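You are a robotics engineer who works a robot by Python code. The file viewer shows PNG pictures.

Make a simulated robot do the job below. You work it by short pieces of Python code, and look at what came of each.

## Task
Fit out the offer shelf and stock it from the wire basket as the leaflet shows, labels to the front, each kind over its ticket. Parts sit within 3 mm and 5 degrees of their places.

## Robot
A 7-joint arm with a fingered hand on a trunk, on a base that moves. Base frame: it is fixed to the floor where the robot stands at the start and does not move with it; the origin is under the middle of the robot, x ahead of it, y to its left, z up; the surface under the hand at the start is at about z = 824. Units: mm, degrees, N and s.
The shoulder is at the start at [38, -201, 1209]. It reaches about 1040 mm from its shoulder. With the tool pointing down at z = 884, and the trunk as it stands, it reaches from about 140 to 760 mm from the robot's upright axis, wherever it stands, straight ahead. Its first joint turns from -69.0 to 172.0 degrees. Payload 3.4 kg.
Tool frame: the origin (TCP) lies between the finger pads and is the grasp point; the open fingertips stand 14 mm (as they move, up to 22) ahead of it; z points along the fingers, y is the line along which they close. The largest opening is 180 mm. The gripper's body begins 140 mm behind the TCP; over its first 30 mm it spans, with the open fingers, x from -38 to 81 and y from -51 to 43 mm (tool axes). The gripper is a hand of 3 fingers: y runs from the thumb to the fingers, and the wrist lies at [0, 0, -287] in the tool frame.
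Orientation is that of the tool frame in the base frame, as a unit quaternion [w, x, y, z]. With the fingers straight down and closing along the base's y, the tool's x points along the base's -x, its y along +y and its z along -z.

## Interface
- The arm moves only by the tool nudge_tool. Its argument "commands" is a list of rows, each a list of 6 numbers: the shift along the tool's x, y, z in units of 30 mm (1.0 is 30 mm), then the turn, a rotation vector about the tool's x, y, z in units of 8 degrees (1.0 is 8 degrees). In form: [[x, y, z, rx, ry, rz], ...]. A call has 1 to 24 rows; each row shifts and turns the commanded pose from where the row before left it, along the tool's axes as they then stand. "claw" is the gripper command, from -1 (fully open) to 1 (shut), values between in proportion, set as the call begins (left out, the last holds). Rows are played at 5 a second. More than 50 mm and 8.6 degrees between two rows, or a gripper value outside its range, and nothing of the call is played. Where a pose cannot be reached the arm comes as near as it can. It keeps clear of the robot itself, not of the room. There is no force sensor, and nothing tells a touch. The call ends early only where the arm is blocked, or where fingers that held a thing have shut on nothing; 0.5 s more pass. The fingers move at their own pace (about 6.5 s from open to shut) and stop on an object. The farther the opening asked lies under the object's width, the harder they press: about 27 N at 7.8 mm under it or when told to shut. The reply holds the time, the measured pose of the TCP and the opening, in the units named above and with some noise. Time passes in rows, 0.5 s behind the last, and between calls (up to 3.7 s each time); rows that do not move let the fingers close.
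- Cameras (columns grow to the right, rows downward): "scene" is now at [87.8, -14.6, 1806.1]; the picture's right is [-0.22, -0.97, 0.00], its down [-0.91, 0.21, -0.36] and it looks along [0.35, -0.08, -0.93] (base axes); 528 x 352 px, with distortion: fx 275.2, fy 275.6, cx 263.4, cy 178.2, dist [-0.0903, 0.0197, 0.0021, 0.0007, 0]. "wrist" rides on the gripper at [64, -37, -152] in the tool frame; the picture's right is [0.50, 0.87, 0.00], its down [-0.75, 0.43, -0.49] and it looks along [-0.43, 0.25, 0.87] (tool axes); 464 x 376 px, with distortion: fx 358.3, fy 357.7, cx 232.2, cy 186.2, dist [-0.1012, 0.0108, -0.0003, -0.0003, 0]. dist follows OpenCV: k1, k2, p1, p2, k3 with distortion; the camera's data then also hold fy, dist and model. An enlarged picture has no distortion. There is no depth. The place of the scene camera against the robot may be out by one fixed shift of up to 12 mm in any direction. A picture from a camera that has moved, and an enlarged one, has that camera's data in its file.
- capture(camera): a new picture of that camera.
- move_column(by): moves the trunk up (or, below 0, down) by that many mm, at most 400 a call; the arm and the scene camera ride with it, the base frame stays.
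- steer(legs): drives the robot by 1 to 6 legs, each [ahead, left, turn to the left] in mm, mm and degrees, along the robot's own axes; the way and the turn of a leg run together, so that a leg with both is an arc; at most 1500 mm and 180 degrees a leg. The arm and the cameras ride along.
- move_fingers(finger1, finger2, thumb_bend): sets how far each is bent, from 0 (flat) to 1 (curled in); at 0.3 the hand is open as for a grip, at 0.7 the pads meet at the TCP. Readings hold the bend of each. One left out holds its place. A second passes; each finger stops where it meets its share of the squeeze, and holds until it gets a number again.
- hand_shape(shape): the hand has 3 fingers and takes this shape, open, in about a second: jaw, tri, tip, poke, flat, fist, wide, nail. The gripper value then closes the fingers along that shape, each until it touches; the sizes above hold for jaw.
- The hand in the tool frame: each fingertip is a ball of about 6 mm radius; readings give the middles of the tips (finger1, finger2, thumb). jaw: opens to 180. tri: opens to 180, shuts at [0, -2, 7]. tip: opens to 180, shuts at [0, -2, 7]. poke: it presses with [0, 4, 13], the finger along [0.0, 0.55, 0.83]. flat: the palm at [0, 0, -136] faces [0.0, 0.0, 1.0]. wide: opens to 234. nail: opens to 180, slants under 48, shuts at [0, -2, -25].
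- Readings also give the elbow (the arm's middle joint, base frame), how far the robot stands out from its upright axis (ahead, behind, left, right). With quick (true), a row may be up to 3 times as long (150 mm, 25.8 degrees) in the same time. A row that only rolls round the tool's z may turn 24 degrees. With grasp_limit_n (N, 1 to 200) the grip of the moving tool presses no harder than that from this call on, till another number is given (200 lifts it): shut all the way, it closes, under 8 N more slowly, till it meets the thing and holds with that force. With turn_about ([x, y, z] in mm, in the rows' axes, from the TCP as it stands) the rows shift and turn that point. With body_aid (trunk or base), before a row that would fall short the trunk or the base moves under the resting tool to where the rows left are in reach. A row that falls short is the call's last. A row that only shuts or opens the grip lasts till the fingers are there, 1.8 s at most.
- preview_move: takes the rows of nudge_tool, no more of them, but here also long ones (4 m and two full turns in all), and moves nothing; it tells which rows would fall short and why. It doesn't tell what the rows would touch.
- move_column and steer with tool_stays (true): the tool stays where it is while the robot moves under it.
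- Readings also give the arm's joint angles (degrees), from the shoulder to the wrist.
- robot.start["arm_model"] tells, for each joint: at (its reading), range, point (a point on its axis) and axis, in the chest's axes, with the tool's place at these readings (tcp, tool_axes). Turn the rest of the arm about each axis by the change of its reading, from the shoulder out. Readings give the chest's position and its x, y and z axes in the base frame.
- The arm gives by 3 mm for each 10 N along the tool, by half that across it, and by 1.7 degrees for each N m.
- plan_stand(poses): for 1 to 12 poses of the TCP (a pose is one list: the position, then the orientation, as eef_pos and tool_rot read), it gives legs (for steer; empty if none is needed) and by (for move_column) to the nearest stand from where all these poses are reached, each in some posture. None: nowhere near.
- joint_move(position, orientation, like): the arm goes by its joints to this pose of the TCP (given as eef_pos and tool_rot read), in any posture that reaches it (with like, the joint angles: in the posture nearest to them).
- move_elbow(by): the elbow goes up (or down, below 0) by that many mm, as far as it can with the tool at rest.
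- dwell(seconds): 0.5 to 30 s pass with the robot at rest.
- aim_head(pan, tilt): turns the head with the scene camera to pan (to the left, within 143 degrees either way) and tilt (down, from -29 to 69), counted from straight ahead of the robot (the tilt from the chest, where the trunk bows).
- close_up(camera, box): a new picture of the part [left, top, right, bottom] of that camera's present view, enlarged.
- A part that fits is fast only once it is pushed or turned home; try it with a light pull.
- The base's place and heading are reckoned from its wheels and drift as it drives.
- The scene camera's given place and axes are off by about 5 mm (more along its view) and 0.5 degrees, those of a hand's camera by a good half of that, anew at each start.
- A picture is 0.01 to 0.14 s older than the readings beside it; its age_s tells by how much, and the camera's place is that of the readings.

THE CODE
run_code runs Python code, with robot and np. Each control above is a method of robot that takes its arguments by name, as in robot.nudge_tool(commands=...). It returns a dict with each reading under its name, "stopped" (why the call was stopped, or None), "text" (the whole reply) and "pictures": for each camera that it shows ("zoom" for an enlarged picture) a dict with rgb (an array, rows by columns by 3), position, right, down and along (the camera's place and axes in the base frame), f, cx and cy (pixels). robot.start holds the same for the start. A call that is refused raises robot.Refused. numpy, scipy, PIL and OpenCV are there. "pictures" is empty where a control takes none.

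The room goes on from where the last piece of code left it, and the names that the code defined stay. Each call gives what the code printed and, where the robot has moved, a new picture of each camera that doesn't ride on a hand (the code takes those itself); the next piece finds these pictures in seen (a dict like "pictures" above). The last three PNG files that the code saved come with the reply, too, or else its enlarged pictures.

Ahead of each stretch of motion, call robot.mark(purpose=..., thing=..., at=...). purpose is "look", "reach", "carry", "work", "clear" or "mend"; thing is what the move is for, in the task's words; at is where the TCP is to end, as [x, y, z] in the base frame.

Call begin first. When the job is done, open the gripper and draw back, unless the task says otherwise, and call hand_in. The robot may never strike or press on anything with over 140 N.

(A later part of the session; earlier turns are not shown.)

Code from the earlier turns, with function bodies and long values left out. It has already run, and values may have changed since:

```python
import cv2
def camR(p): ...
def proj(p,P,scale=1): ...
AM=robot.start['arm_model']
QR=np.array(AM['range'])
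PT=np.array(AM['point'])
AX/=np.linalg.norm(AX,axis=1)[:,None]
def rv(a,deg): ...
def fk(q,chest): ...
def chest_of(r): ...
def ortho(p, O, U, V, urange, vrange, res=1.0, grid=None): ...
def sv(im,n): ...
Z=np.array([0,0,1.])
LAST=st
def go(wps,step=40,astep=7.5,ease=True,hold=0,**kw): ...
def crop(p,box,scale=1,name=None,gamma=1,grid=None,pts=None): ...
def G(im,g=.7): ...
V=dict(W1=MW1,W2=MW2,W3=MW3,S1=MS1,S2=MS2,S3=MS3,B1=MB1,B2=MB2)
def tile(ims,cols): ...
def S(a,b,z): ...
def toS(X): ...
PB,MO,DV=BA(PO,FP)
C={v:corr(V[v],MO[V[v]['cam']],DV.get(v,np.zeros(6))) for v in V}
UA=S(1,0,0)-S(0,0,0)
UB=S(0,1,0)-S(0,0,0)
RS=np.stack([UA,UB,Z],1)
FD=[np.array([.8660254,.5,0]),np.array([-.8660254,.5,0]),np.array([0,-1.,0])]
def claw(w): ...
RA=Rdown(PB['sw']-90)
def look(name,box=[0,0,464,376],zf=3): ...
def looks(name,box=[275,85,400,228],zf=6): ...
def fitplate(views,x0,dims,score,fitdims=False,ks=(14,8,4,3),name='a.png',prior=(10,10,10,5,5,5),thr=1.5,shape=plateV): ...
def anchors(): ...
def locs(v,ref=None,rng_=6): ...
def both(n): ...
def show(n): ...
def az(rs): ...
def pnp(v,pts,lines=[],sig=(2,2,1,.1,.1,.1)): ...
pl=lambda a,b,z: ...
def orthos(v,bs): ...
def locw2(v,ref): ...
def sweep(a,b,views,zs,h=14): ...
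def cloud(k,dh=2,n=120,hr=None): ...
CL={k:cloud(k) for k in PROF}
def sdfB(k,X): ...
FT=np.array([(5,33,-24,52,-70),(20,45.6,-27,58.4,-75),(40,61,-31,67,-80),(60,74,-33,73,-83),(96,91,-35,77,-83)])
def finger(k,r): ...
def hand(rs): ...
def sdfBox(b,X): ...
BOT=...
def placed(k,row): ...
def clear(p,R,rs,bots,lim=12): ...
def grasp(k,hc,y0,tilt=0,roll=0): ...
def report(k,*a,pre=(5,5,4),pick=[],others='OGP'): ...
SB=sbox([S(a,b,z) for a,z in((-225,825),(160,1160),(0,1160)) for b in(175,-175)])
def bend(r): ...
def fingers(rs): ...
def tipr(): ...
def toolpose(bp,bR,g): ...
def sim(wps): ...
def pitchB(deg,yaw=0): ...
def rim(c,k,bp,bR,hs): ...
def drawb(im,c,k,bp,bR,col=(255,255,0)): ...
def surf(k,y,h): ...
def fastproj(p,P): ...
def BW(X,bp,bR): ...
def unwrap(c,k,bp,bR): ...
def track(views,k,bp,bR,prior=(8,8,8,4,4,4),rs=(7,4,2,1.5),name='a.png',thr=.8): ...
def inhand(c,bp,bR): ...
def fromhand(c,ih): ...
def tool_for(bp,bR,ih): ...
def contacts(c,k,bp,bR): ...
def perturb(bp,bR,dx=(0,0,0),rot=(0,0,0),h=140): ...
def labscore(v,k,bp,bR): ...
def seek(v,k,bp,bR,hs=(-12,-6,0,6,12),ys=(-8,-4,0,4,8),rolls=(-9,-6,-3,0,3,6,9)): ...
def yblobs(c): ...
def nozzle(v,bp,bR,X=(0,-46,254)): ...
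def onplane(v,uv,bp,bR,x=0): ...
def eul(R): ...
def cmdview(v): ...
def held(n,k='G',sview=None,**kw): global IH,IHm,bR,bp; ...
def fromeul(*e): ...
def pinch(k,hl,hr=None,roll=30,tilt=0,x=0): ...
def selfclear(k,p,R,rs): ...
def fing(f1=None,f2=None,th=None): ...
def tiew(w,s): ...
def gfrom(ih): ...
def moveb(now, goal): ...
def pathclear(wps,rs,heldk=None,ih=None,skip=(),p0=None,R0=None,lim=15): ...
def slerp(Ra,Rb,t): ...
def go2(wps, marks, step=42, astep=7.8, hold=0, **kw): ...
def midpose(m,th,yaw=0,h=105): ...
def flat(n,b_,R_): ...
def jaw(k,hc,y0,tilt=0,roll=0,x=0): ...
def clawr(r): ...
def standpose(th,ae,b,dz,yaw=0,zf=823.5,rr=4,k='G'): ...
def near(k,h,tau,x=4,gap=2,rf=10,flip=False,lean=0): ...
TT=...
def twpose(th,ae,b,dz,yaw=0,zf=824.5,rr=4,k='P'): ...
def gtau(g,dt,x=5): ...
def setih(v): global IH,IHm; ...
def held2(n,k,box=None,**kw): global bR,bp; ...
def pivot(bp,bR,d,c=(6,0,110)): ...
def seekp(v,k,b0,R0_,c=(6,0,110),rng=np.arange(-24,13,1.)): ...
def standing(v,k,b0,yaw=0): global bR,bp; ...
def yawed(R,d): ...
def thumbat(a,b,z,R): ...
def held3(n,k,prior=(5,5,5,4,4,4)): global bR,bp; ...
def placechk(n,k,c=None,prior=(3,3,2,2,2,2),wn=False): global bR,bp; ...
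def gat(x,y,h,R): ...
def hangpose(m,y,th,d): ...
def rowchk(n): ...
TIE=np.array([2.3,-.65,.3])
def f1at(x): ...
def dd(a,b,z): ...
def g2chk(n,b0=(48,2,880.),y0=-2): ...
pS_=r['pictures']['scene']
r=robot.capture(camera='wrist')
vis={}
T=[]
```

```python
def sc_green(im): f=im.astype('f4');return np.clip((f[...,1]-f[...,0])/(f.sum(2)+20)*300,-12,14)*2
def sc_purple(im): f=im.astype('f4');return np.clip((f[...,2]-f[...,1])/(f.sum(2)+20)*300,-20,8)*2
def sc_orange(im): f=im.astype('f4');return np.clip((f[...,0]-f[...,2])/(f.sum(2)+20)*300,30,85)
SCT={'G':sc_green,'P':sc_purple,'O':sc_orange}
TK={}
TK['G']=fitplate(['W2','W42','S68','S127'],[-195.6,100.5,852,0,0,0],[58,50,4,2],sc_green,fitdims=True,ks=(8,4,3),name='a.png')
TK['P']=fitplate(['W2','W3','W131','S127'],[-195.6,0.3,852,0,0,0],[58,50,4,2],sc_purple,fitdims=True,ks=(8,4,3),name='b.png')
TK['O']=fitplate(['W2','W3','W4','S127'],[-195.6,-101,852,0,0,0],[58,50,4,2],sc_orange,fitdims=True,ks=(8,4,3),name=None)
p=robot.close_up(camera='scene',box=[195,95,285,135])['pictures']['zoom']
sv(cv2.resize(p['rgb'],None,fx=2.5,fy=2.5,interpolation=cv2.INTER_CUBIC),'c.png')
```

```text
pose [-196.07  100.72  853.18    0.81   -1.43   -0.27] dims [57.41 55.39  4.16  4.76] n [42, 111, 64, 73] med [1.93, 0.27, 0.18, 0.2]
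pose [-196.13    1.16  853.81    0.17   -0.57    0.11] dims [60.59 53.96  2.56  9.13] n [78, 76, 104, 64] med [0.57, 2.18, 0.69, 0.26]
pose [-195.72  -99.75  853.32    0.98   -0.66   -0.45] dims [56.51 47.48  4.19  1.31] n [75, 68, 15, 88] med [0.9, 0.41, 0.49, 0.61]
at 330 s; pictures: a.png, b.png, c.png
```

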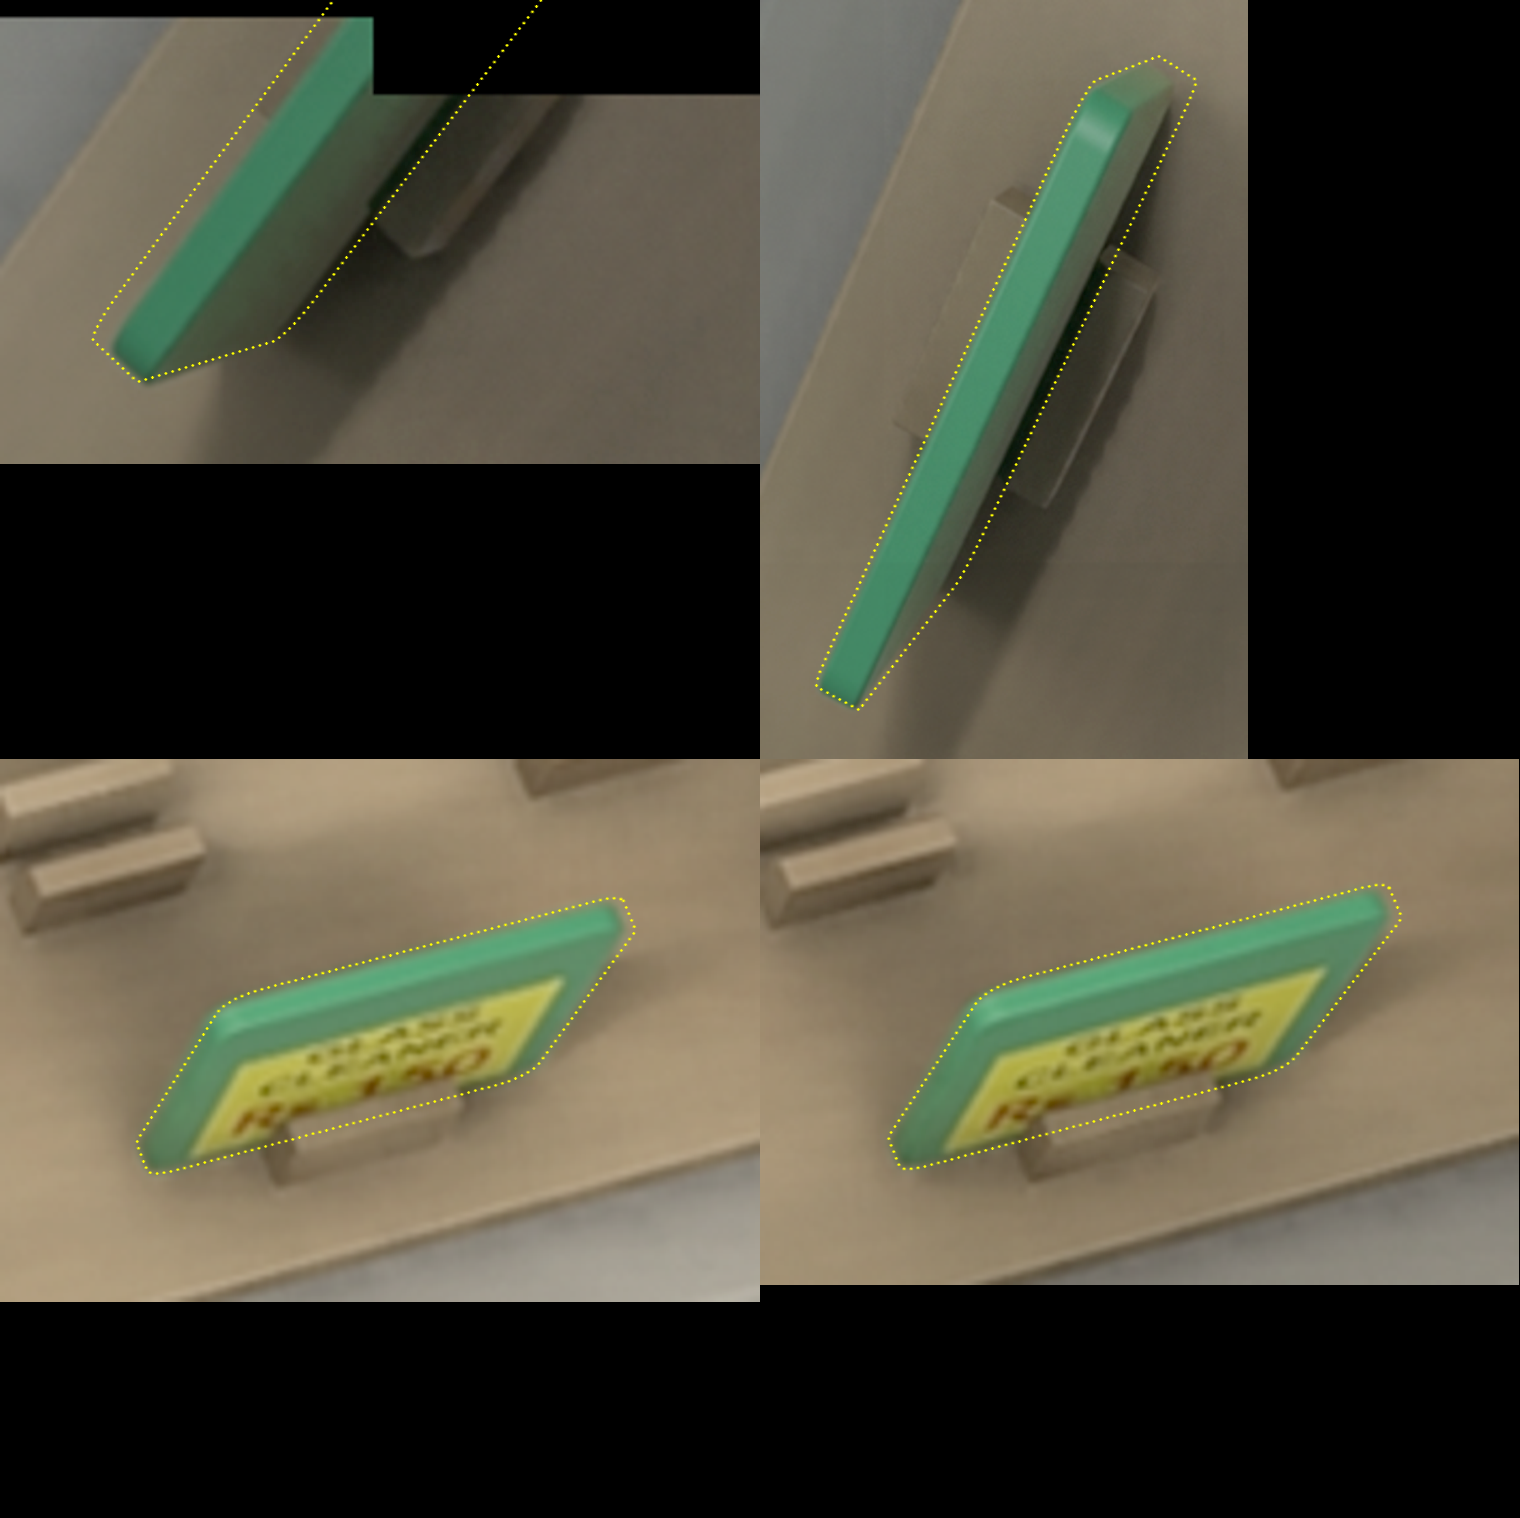

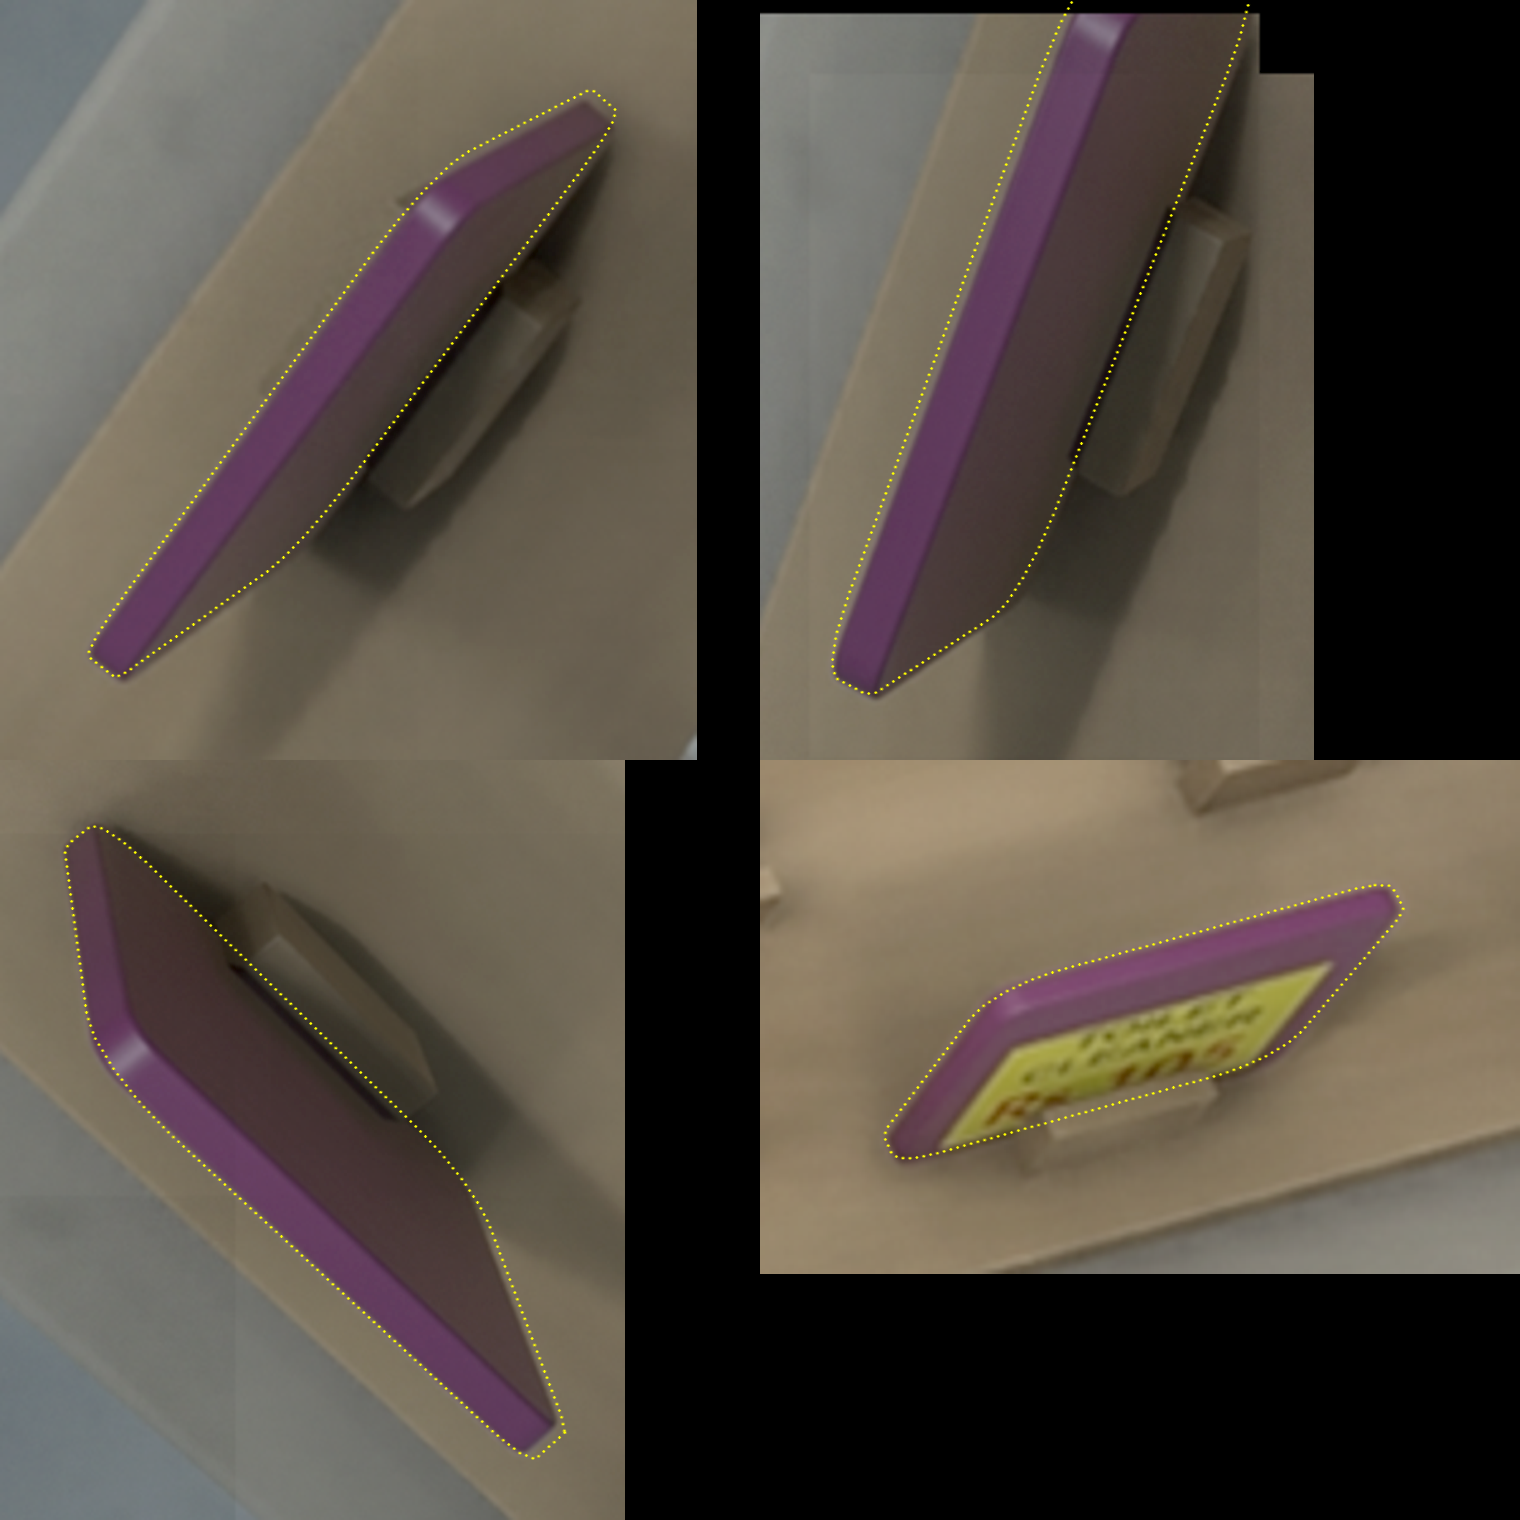

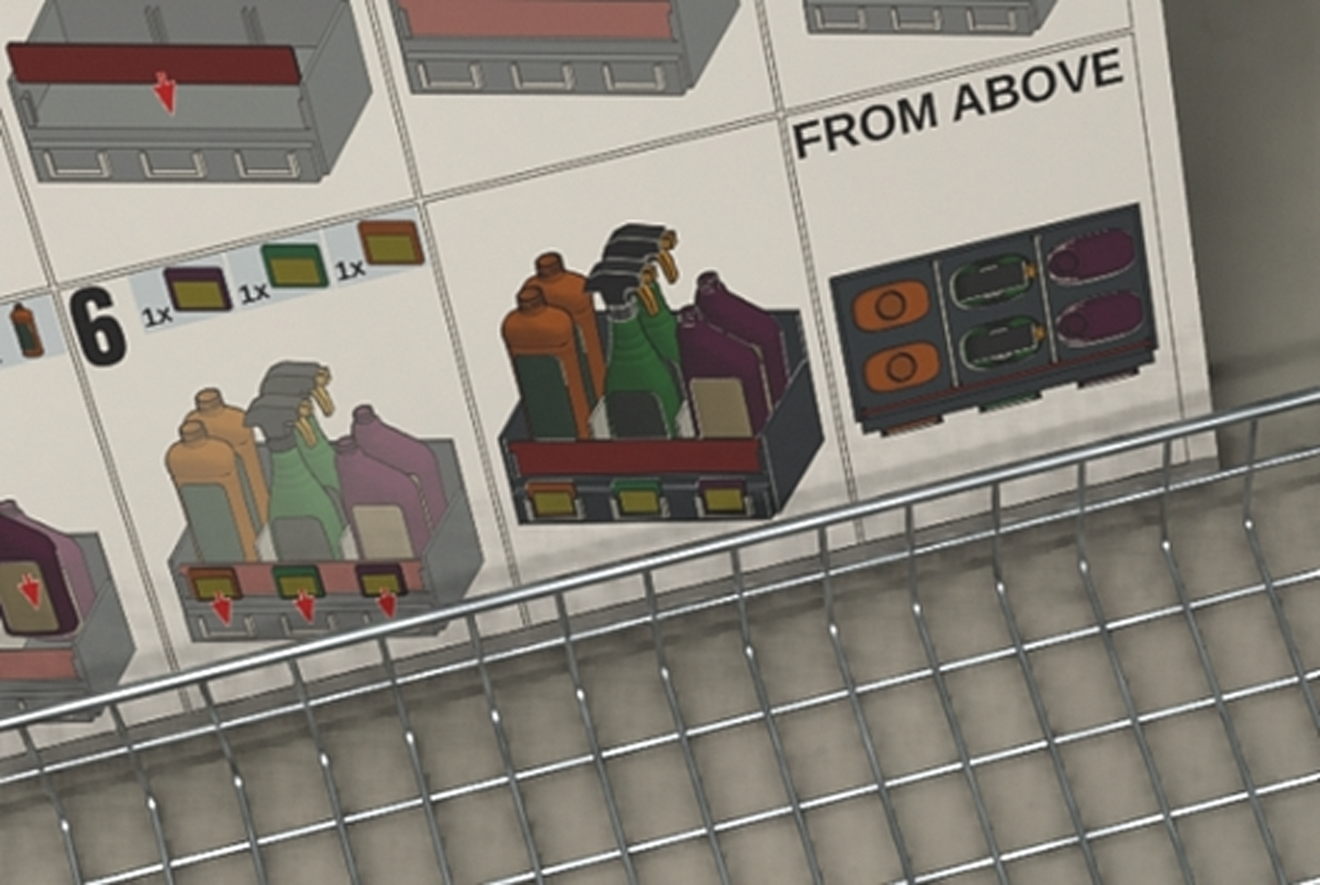

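```python
T=[]
for v,b in [('W2',0),('W131',0),('S127',0),('W42',100),('S127',100),('W3',-100),('W2',-100),('S127',-100)]:
    im=ortho(C[v],S(0,0,877),UB,UA,(b+35,b-35),(-187,-205),res=11,grid=5)
    im=G(im).copy();cv2.putText(im,v,(60,40),0,.7,(255,255,255),2);T.append(im)
sv(tile(T,2),'a.png')
T=[]
for v in ['W131','W132','W134','S127']:
  for b in (106.4,0):
    im=ortho(C[v],S(0,b,863),UB,UA,(40,-40),(5,-35),res=9.5,grid=5)
    im=G(im,.6).copy();cv2.putText(im,v+' %d'%b,(60,40),0,.7,(255,255,255),2);T.append(im)
sv(tile(T,2),'b.png')
for v in ['W2','W3','W42','W131','W132','W134','S127']: print(v,toS(C[v]['position']))
```

```text
W2 [-151.97  149.4  1212.15]
W3 [-145.02   57.36 1127.03]
W42 [-183.4   149.04 1085.61]
W131 [-141.96  120.75 1100.83]
W132 [ -75.86  120.37 1082.64]
W134 [ -77.03  112.79 1076.89]
S127 [-534.33  504.89 1835.64]
at 330 s; pictures: a.png, b.png
```

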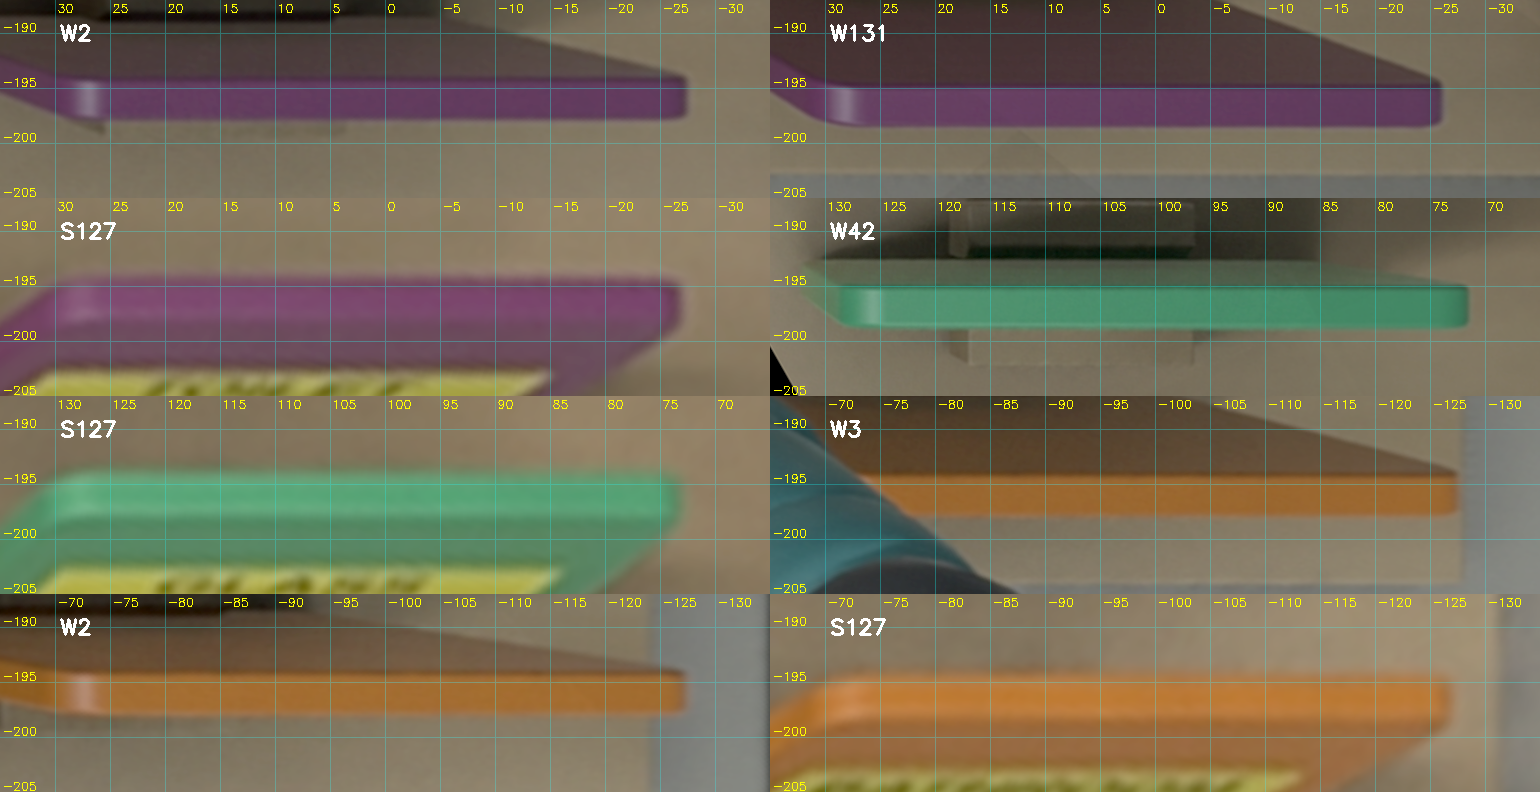

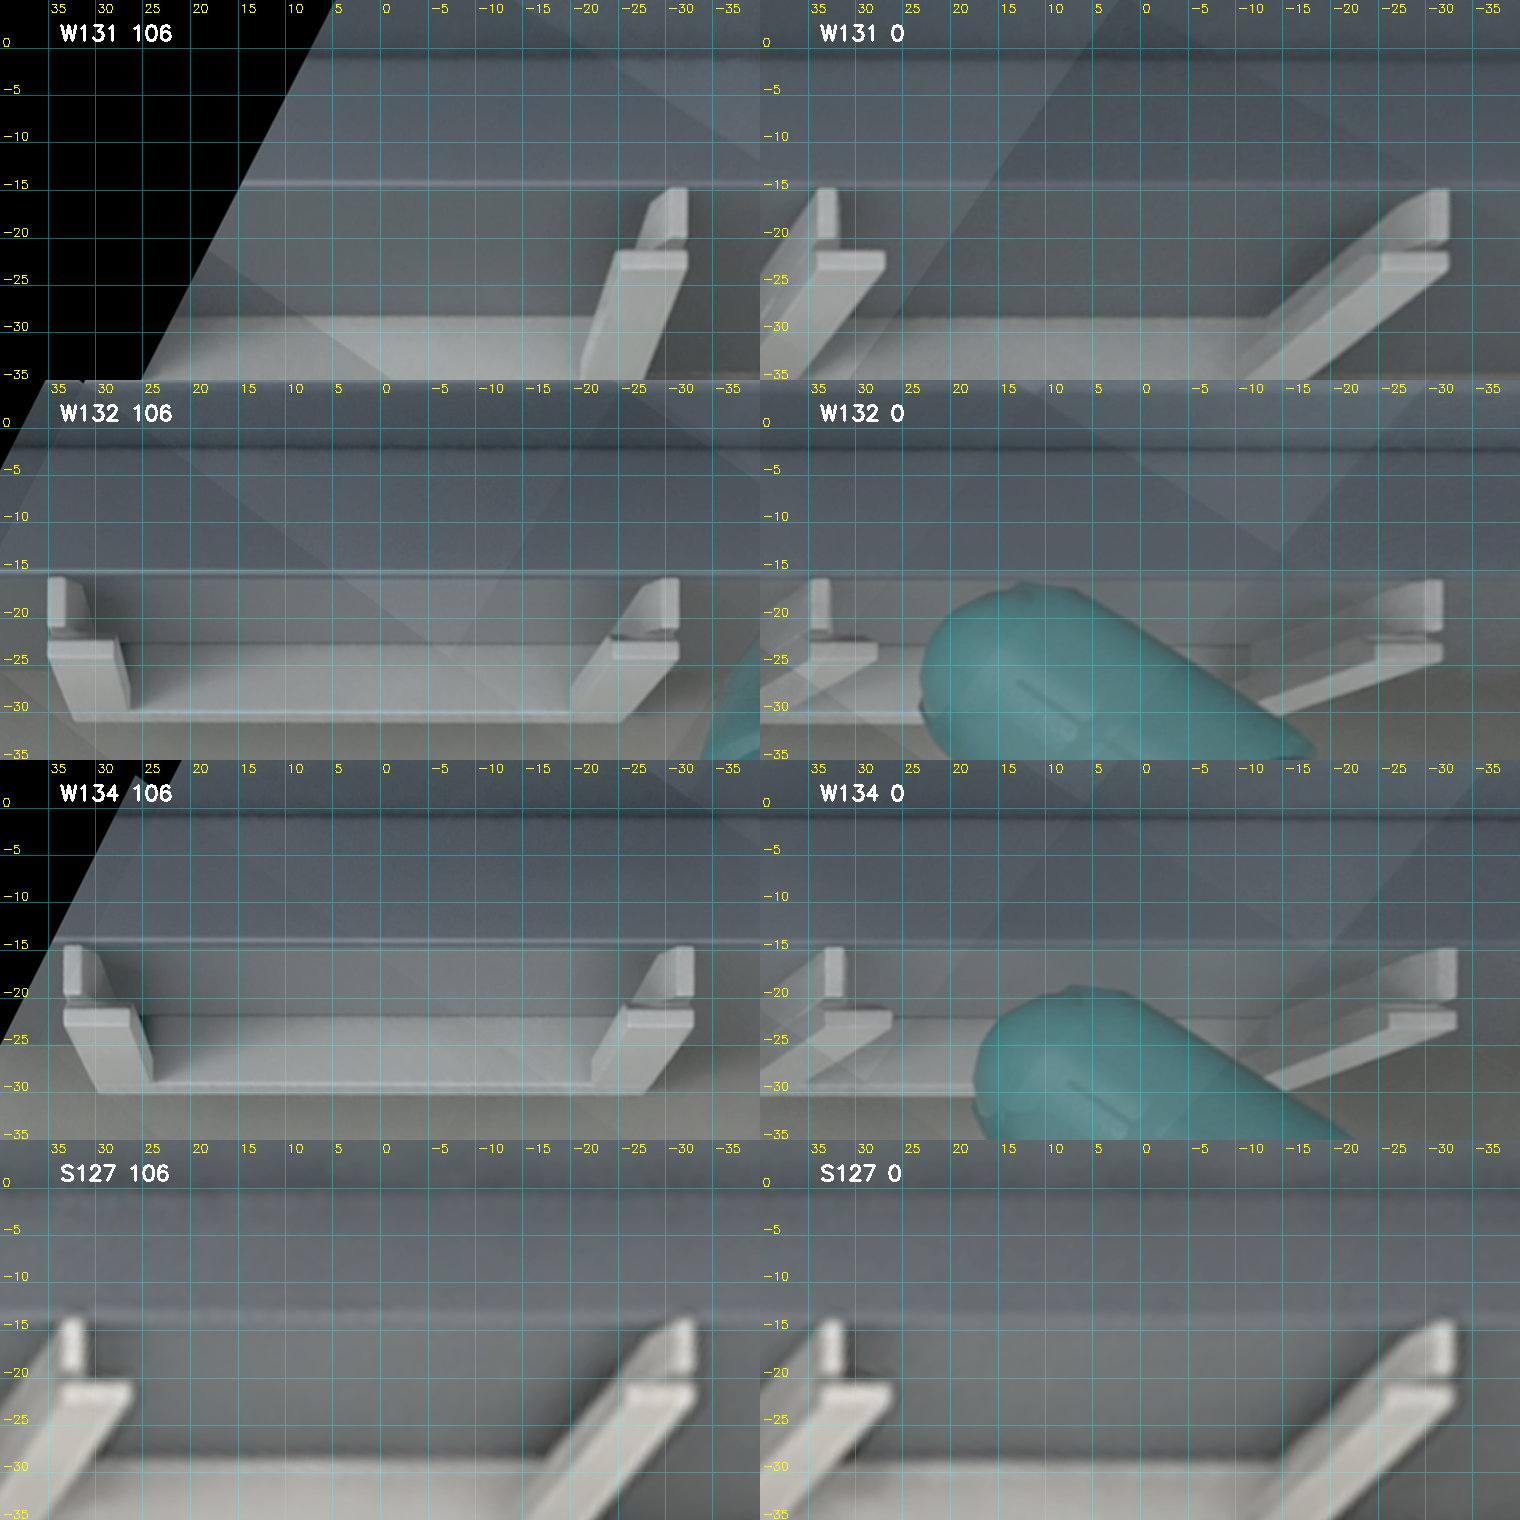

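```python
print(FT[:4],TT[:4],FD)
print(np.array(PT),np.array(AX),AM['tcp'] if 'tcp' in AM else AM.keys())
def RT(t): return rv(UB,-t)@RA
print(RS.T@RT(10))
for t in (0,4,6,8,10,12):
    for b in (106.4,0,-106.4):
        R=RT(t);tip=np.array([-16.6,b,876.]);p=tip-RS.T@R@[0,-1.3,7.3]
        print(t,b,clear(p,RS.T@R,(12,12,10),BOT,25))
```

```text
[[  5.   33.  -24.   52.  -70. ]
 [ 20.   45.6 -27.   58.4 -75. ]
 [ 40.   61.  -31.   67.  -80. ]
 [ 60.   74.  -33.   73.  -83. ]] [[  5.   26.  -24.   53.  -72. ]
 [ 20.   37.5 -26.   61.  -76. ]
 [ 40.   53.  -27.   72.  -81. ]
 [ 60.   67.  -28.   79.  -85. ]] [array([0.87, 0.5 , 0.  ]), array([-0.87,  0.5 ,  0.  ]), array([ 0., -1.,  0.])]
[[  16.  -125.5    0.5]
 [  16.  -200.4    0.5]
 [ 116.9 -172.    48.8]
 [ 340.   -77.5  170.9]
 [ 364.9   22.7  228.2]
 [ 418.9  243.   334.5]
 [ 422.4  243.   279.7]] [[ 0.   -1.    0.  ]
 [ 0.43 -0.   -0.9 ]
 [ 0.87  0.25  0.42]
 [-0.29 -0.42  0.86]
 [-0.05  0.9   0.42]
 [ 1.    0.03  0.06]
 [ 0.06 -0.   -1.  ]] [437.3, 242.9, 47.9]
[[-0.    0.98  0.17]
 [ 1.    0.   -0.  ]
 [-0.    0.17 -0.98]]
0 106.4 [(-12.4, 'O1', 301), (-7.8, 'rail', 106), (-6.7, 'divL', 110), (0.1, 'deck', 101), (1.0, 'wallL', 8), (6.0, 'holders', 0), (7.0, 'ledge', 0), (17.1, 'G2', 110)]
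0 0 [(-7.8, 'rail', 106), (-6.7, 'divL', 10), (-6.7, 'divR', 110), (-6.4, 'G2', 303), (0.1, 'deck', 101), (6.0, 'holders', 0), (7.0, 'ledge', 0), (14.8, 'P1', 110), (22.0, 'O1', 10)]
0 -106.4 [(-9.3, 'P1', 301), (-7.8, 'rail', 106), (-6.7, 'divR', 10), (0.1, 'deck', 101), (1.0, 'wallR', 108), (6.0, 'holders', 0), (7.0, 'ledge', 0), (15.9, 'G2', 10)]
4 106.4 [(-4.9, 'rail', 107), (-4.0, 'divL', 110), (-0.4, 'O1', 301), (0.6, 'deck', 101), (1.0, 'wallL', 8), (5.6, 'holders', 200), (7.5, 'ledge', 0), (21.2, 'G2', 110)]
4 0 [(-4.9, 'rail', 107), (-4.0, 'divL', 10), (-4.0, 'divR', 110), (0.6, 'deck', 101), (5.6, 'holders', 200), (6.3, 'G2', 301), (7.5, 'ledge', 0), (19.0, 'P1', 110)]
4 -106.4 [(-4.9, 'rail', 107), (-4.0, 'divR', 10), (0.6, 'deck', 101), (1.0, 'wallR', 108), (2.2, 'P1', 301), (5.6, 'holders', 200), (7.5, 'ledge', 0), (19.9, 'G2', 10)]
6 106.4 [(-3.2, 'rail', 106), (-1.5, 'divL', 110), (0.9, 'deck', 101), (1.0, 'wallL', 8), (5.3, 'holders', 200), (5.6, 'O1', 301), (7.8, 'ledge', 0), (23.3, 'G2', 110)]
6 0 [(-3.2, 'rail', 106), (-1.5, 'divL', 10), (-1.5, 'divR', 110), (0.9, 'deck', 101), (5.3, 'holders', 200), (7.8, 'ledge', 0), (12.2, 'G2', 301), (21.3, 'P1', 110)]
6 -106.4 [(-3.2, 'rail', 106), (-1.5, 'divR', 10), (0.9, 'deck', 101), (1.0, 'wallR', 108), (5.3, 'holders', 200), (7.8, 'ledge', 0), (7.9, 'P1', 301), (22.0, 'G2', 10)]
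8 106.4 [(-1.9, 'rail', 105), (1.0, 'wallL', 8), (1.1, 'deck', 101), (1.1, 'divL', 110), (5.0, 'holders', 200), (8.0, 'ledge', 0), (11.6, 'O1', 301)]
8 0 [(-1.9, 'rail', 105), (1.1, 'deck', 101), (1.1, 'divL', 10), (1.1, 'divR', 110), (5.0, 'holders', 200), (8.0, 'ledge', 0), (16.1, 'G2', 105), (23.6, 'P1', 110)]
8 -106.4 [(-1.9, 'rail', 105), (1.0, 'wallR', 108), (1.1, 'deck', 101), (1.1, 'divR', 10), (5.0, 'holders', 200), (8.0, 'ledge', 0), (13.5, 'P1', 301), (24.2, 'G2', 10)]
10 106.4 [(-0.6, 'rail', 105), (1.3, 'wallL', 8), (1.4, 'deck', 101), (3.9, 'divL', 110), (4.7, 'holders', 200), (8.3, 'ledge', 0), (17.5, 'O1', 301)]
10 0 [(-0.6, 'rail', 105), (1.4, 'deck', 101), (3.9, 'divL', 10), (3.9, 'divR', 110), (4.7, 'holders', 200), (8.3, 'ledge', 0), (17.3, 'G2', 105)]
10 -106.4 [(-0.6, 'rail', 105), (1.3, 'wallR', 108), (1.4, 'deck', 101), (3.9, 'divR', 10), (4.7, 'holders', 200), (8.3, 'ledge', 0), (17.1, 'P1', 105)]
12 106.4 [(0.6, 'rail', 105), (1.7, 'deck', 101), (2.1, 'wallL', 8), (4.4, 'holders', 200), (6.7, 'divL', 110), (8.5, 'ledge', 0), (21.1, 'O1', 105)]
12 0 [(0.6, 'rail', 105), (1.7, 'deck', 101), (4.4, 'holders', 200), (6.7, 'divL', 10), (6.7, 'divR', 110), (8.5, 'ledge', 0), (18.6, 'G2', 105)]
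12 -106.4 [(0.6, 'rail', 105), (1.7, 'deck', 101), (2.1, 'wallR', 108), (4.4, 'holders', 200), (6.7, 'divR', 10), (8.5, 'ledge', 0), (18.3, 'P1', 105)]
at 330 s; pictures: none, as the robot has not moved
```

```python
PIN=np.array([0,-1.8,7.3])
def tipat(a,b,z,t,tie=None):
    tie=TIE if tie is None else tie
    R=RT(t);return S(*(np.array([a,b,z],float)-tie))-R@PIN,R
out=[f1at((52,55,978)),f1at((25,56,985)),f1at((-15,57,990))]
pre=tipat(-198,100.5,905,4)
wps=out+[pre]
print(toS(out[-1][0]),toS(pre[0]))
pathclear(wps,(96,18,18),lim=25)
seq=wps+[tipat(-196.3,100.5,869,4),tipat(-196.3,100.5,890,4),tipat(-24,0,912,8),tipat(-17.5,0,876,15),tipat(-20,0,900,15),
 tipat(-198,0.5,905,4),tipat(-196.3,.5,869,4),tipat(-24,-106.4,912,8),tipat(-17.5,-106.4,876,15),tipat(-20,-106,900,15),
 tipat(-198,-99.5,905,4),tipat(-196.3,-99.5,869,4),tipat(-24,106.4,912,8),tipat(-17.5,106.4,876,15)]
sim(seq);print(QR)
print(LAST['joint angles'],LAST['fingertips'])
```

```text
[-104.09   57.65  948.02] [-199.01  101.15  912.11]
23 steps {'G2': (7.8, 1, 0), 'O1': (8.3, 2, 0), 'divL': (17.9, 0, 0), 'tickets': (19.5, 100, 22)}
0          [  94.   83. -104.  118.   65.  -55.  100.] err 0.0 worst 0.0 elbow [-530.  -51. 1231.]
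1          [  94.   87. -103.  123.   65.  -56.  100.] err 0.0 worst 0.0 elbow [-556.  -54. 1231.]
2          [  94.   93. -103.  129.   64.  -57.  100.] err 0.0 worst 0.0 elbow [-596.  -55. 1230.]
3          [  95.   86. -101.  130.   82.  -81.   41.] err 0.0 worst 0.0 elbow [-552.  -54. 1234.]
4          [  92.   85. -104.  129.   78.  -77.   41.] err 0.0 worst 0.0 elbow [-545.  -53. 1229.]
5          [  94.   86. -102.  130.   81.  -79.   41.] err 0.0 worst 0.0 elbow [-548.  -53. 1232.]
6          [  95.   68. -100.   91.   88.  -76.   20.] err 0.0 worst 0.0 elbow [-431.  -24. 1241.]
7          [  91.   72. -101.   96.   82.  -64.   23.] err 0.0 worst 0.0 elbow [-455.  -33. 1228.]
8          [  93.   73. -100.   97.   83.  -67.   23.] err 0.0 worst 0.0 elbow [-460.  -35. 1234.]
9          [  96.   91. -100.  119.   85.  -81.   25.] err 0.0 worst 0.0 elbow [-582.  -55. 1233.]
10         [  93.   90. -103.  117.   82.  -76.   25.] err 0.0 worst 0.0 elbow [-575.  -55. 1230.]
11         [  95.   66. -100.   72.   93.  -76.    2.] err 0.0 worst 0.0 elbow [-422.  -20. 1241.]
12         [  91.   71. -100.   78.   91.  -64.    4.] err 0.0 worst 0.0 elbow [-449.  -31. 1228.]
13         [ 93.  72. -99.  80.  90. -67.   5.] err 0.0 worst 0.0 elbow [-455.  -33. 1234.]
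14         [  96.   91. -100.  103.   88.  -81.    9.] err 0.0 worst 0.0 elbow [-583.  -55. 1233.]
15         [  94.   90. -103.  102.   87.  -75.    9.] err 0.0 worst 0.0 elbow [-577.  -55. 1230.]
16         [  96.   65. -100.  103.   85.  -76.   36.] err 0.0 worst 0.0 elbow [-411.  -14. 1243.]
17         [  91.   68. -102.  108.   76.  -66.   40.] err 0.0 worst 0.0 elbow [-432.  -24. 1228.]
[[ -66.  170.]
 [ -23.  147.]
 [-147.  147.]
 [   2.  144.]
 [-164.  164.]
 [-115.  115.]
 [-172.  172.]]
[92.8, 83.7, -104.2, 118.1, 63.8, -53.7, 99.7] [[83.4, 50.8, 7.0], [-16.2, 8.8, 6.7], [0.4, -17.7, 6.5]]
at 330 s; pictures: none, as the robot has not moved
```

```python
robot.mark(purpose='reach',thing='green ticket (glass cleaner)',at=[float(x) for x in tipat(-196.3,100.5,869,4)[0]])
pre=tipat(-197.5,100.5,893,4)
wps=out+[pre]
go(wps,step=14,astep=4.5,claw=claw(24))
print(tipr())
look('W135');looks('S135',SB);locs('S135');tiew('W135','S135')
sv(G(C['W135']['rgb']),'a.png');sv(C['S135']['rgb'],'b.png')
```

```text
t 334.8 pos [294.4, -227.0, 899.2] err [-0.58  1.22 -0.91] aerr [-0.1   0.03  0.04] w 25.0 stop None
   q [89.4, 86.8, -96.7, 130.7, 80.5, -80.0, 41.3] tips [[16.5, 9.3, 7.4], [-16.2, 8.8, 6.7], [0.4, -17.7, 6.5]] elbow [-76.2, -321.6, 1233.5] chest [-25.3, 256.2, 1240.1]
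[18.94 18.43 17.7 ]
loc S135 9 shift px [-0.39  2.68] res 0.11322538529159942
  tie [ 1.91 -1.46 -0.03]
at 335 s; pictures: scene, a.png, b.png
```

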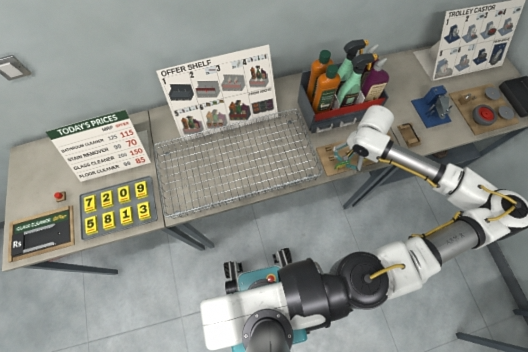

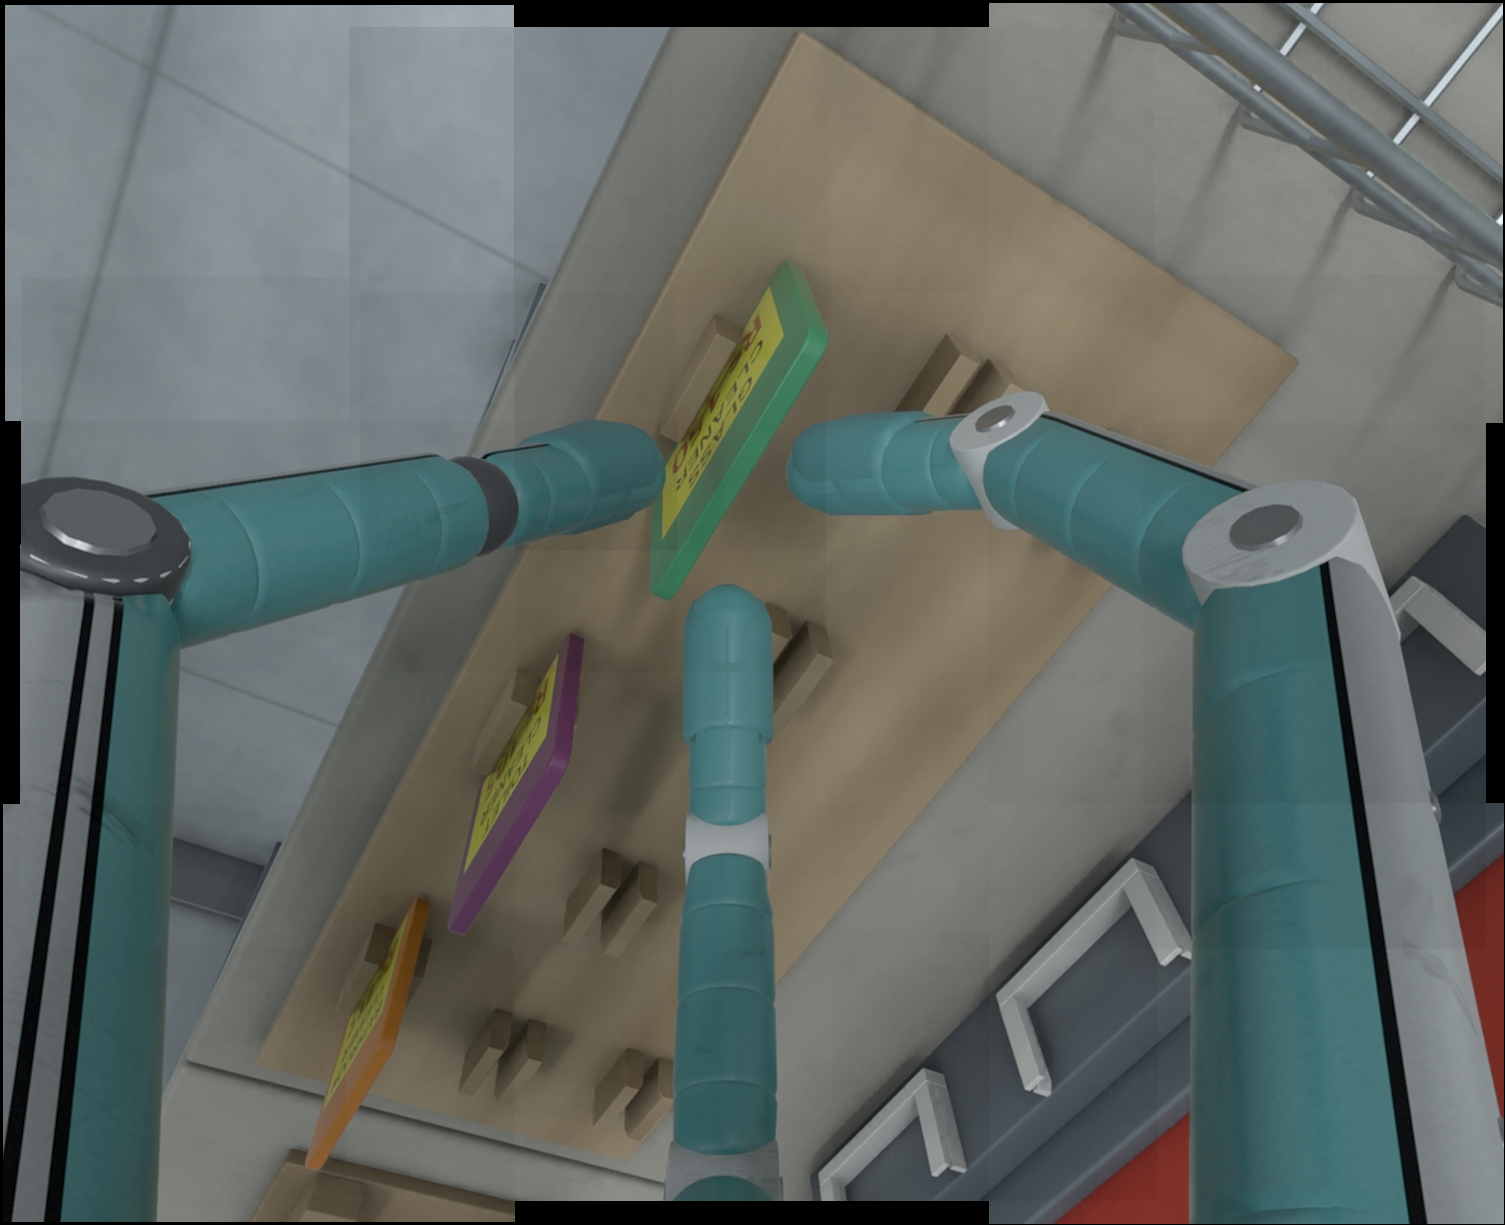

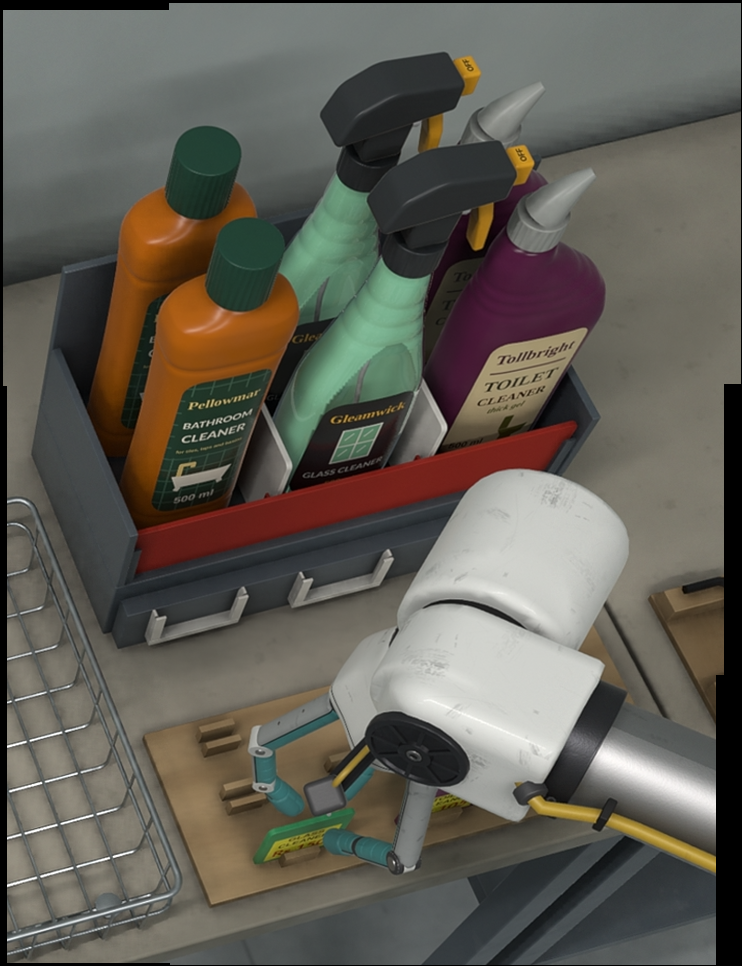

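```python
for n,(k,bp,bR) in BOT.items():
    X=CL[k]@bR.T+bp;print(n,'top',X[:,2].max(),'front at z>1080',X[X[:,2]>1080][:,0].min(),'b range',X[X[:,2]>1080][:,1].min(),X[X[:,2]>1080][:,1].max())
```

```text
P1 top 1115.7 front at z>1080 30.79014502375361 b range -101.61898525135275 -63.96565326233449
O1 top 1123.7 front at z>1080 24.680459965170524 b range 74.41097132230831 140.4890286776917
G1 top 1148.0 front at z>1080 96.6 b range -46.7 35.3
O2 top 1124.0 front at z>1080 93.63395152849118 b range 73.14769864895815 139.25230135104187
P2 top 1116.0 front at z>1080 99.5 b range -102.66666666666667 -65.0
G2 top 1147.7 front at z>1080 29.704776163501073 b range -47.23167540689686 34.7363540264124
at 335 s; pictures: none, as the robot has not moved
```

```python
t_,R_,pts_,axs_=fk(LAST['joint angles'],chest_of(LAST))
print(toS(t_),toS(pts_[5]),RS.T@axs_[5],toS(pts_[6]),RS.T@axs_[4])
Wc=t_+R_@[0,0,-287]+RS@TIE;ax=axs_[5]*np.sign(axs_[5]@UA)
c=C['S135'];q=crop(c,[300,420,742,900],3);im=G(q['rgb']).copy()
def ring(cn,ax,rad):
    e1=np.cross(ax,[.1,.2,1]);e1/=np.linalg.norm(e1);e2=np.cross(ax,e1);th=np.linspace(0,2*np.pi,90)
    return cn+rad*(np.outer(np.cos(th),e1)+np.outer(np.sin(th),e2))
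for s_,rad,col in [(0,42,(255,255,0)),(20,42,(0,255,0)),(50,42,(0,255,255)),(80,42,(255,0,0)),(-45,24,(255,0,255))]:
    for u in proj(q,ring(Wc+ax*s_,ax,rad)): cv2.circle(im,(int(u[0]),int(u[1])),2,col,-1)
for u in proj(q,np.array([Wc+R_[:,2]*s_ for s_ in np.arange(0,300,10)])): cv2.circle(im,(int(u[0]),int(u[1])),3,(0,0,255),-1)
sv(im,'a.png')
```

```text
[-201.41  101.66  901.87] [-223.25  102.35 1188.23] [ 0.66 -0.75  0.05] [-219.07  102.24 1133.47] [ 0.75  0.65 -0.12]
at 335 s; pictures: a.png
```

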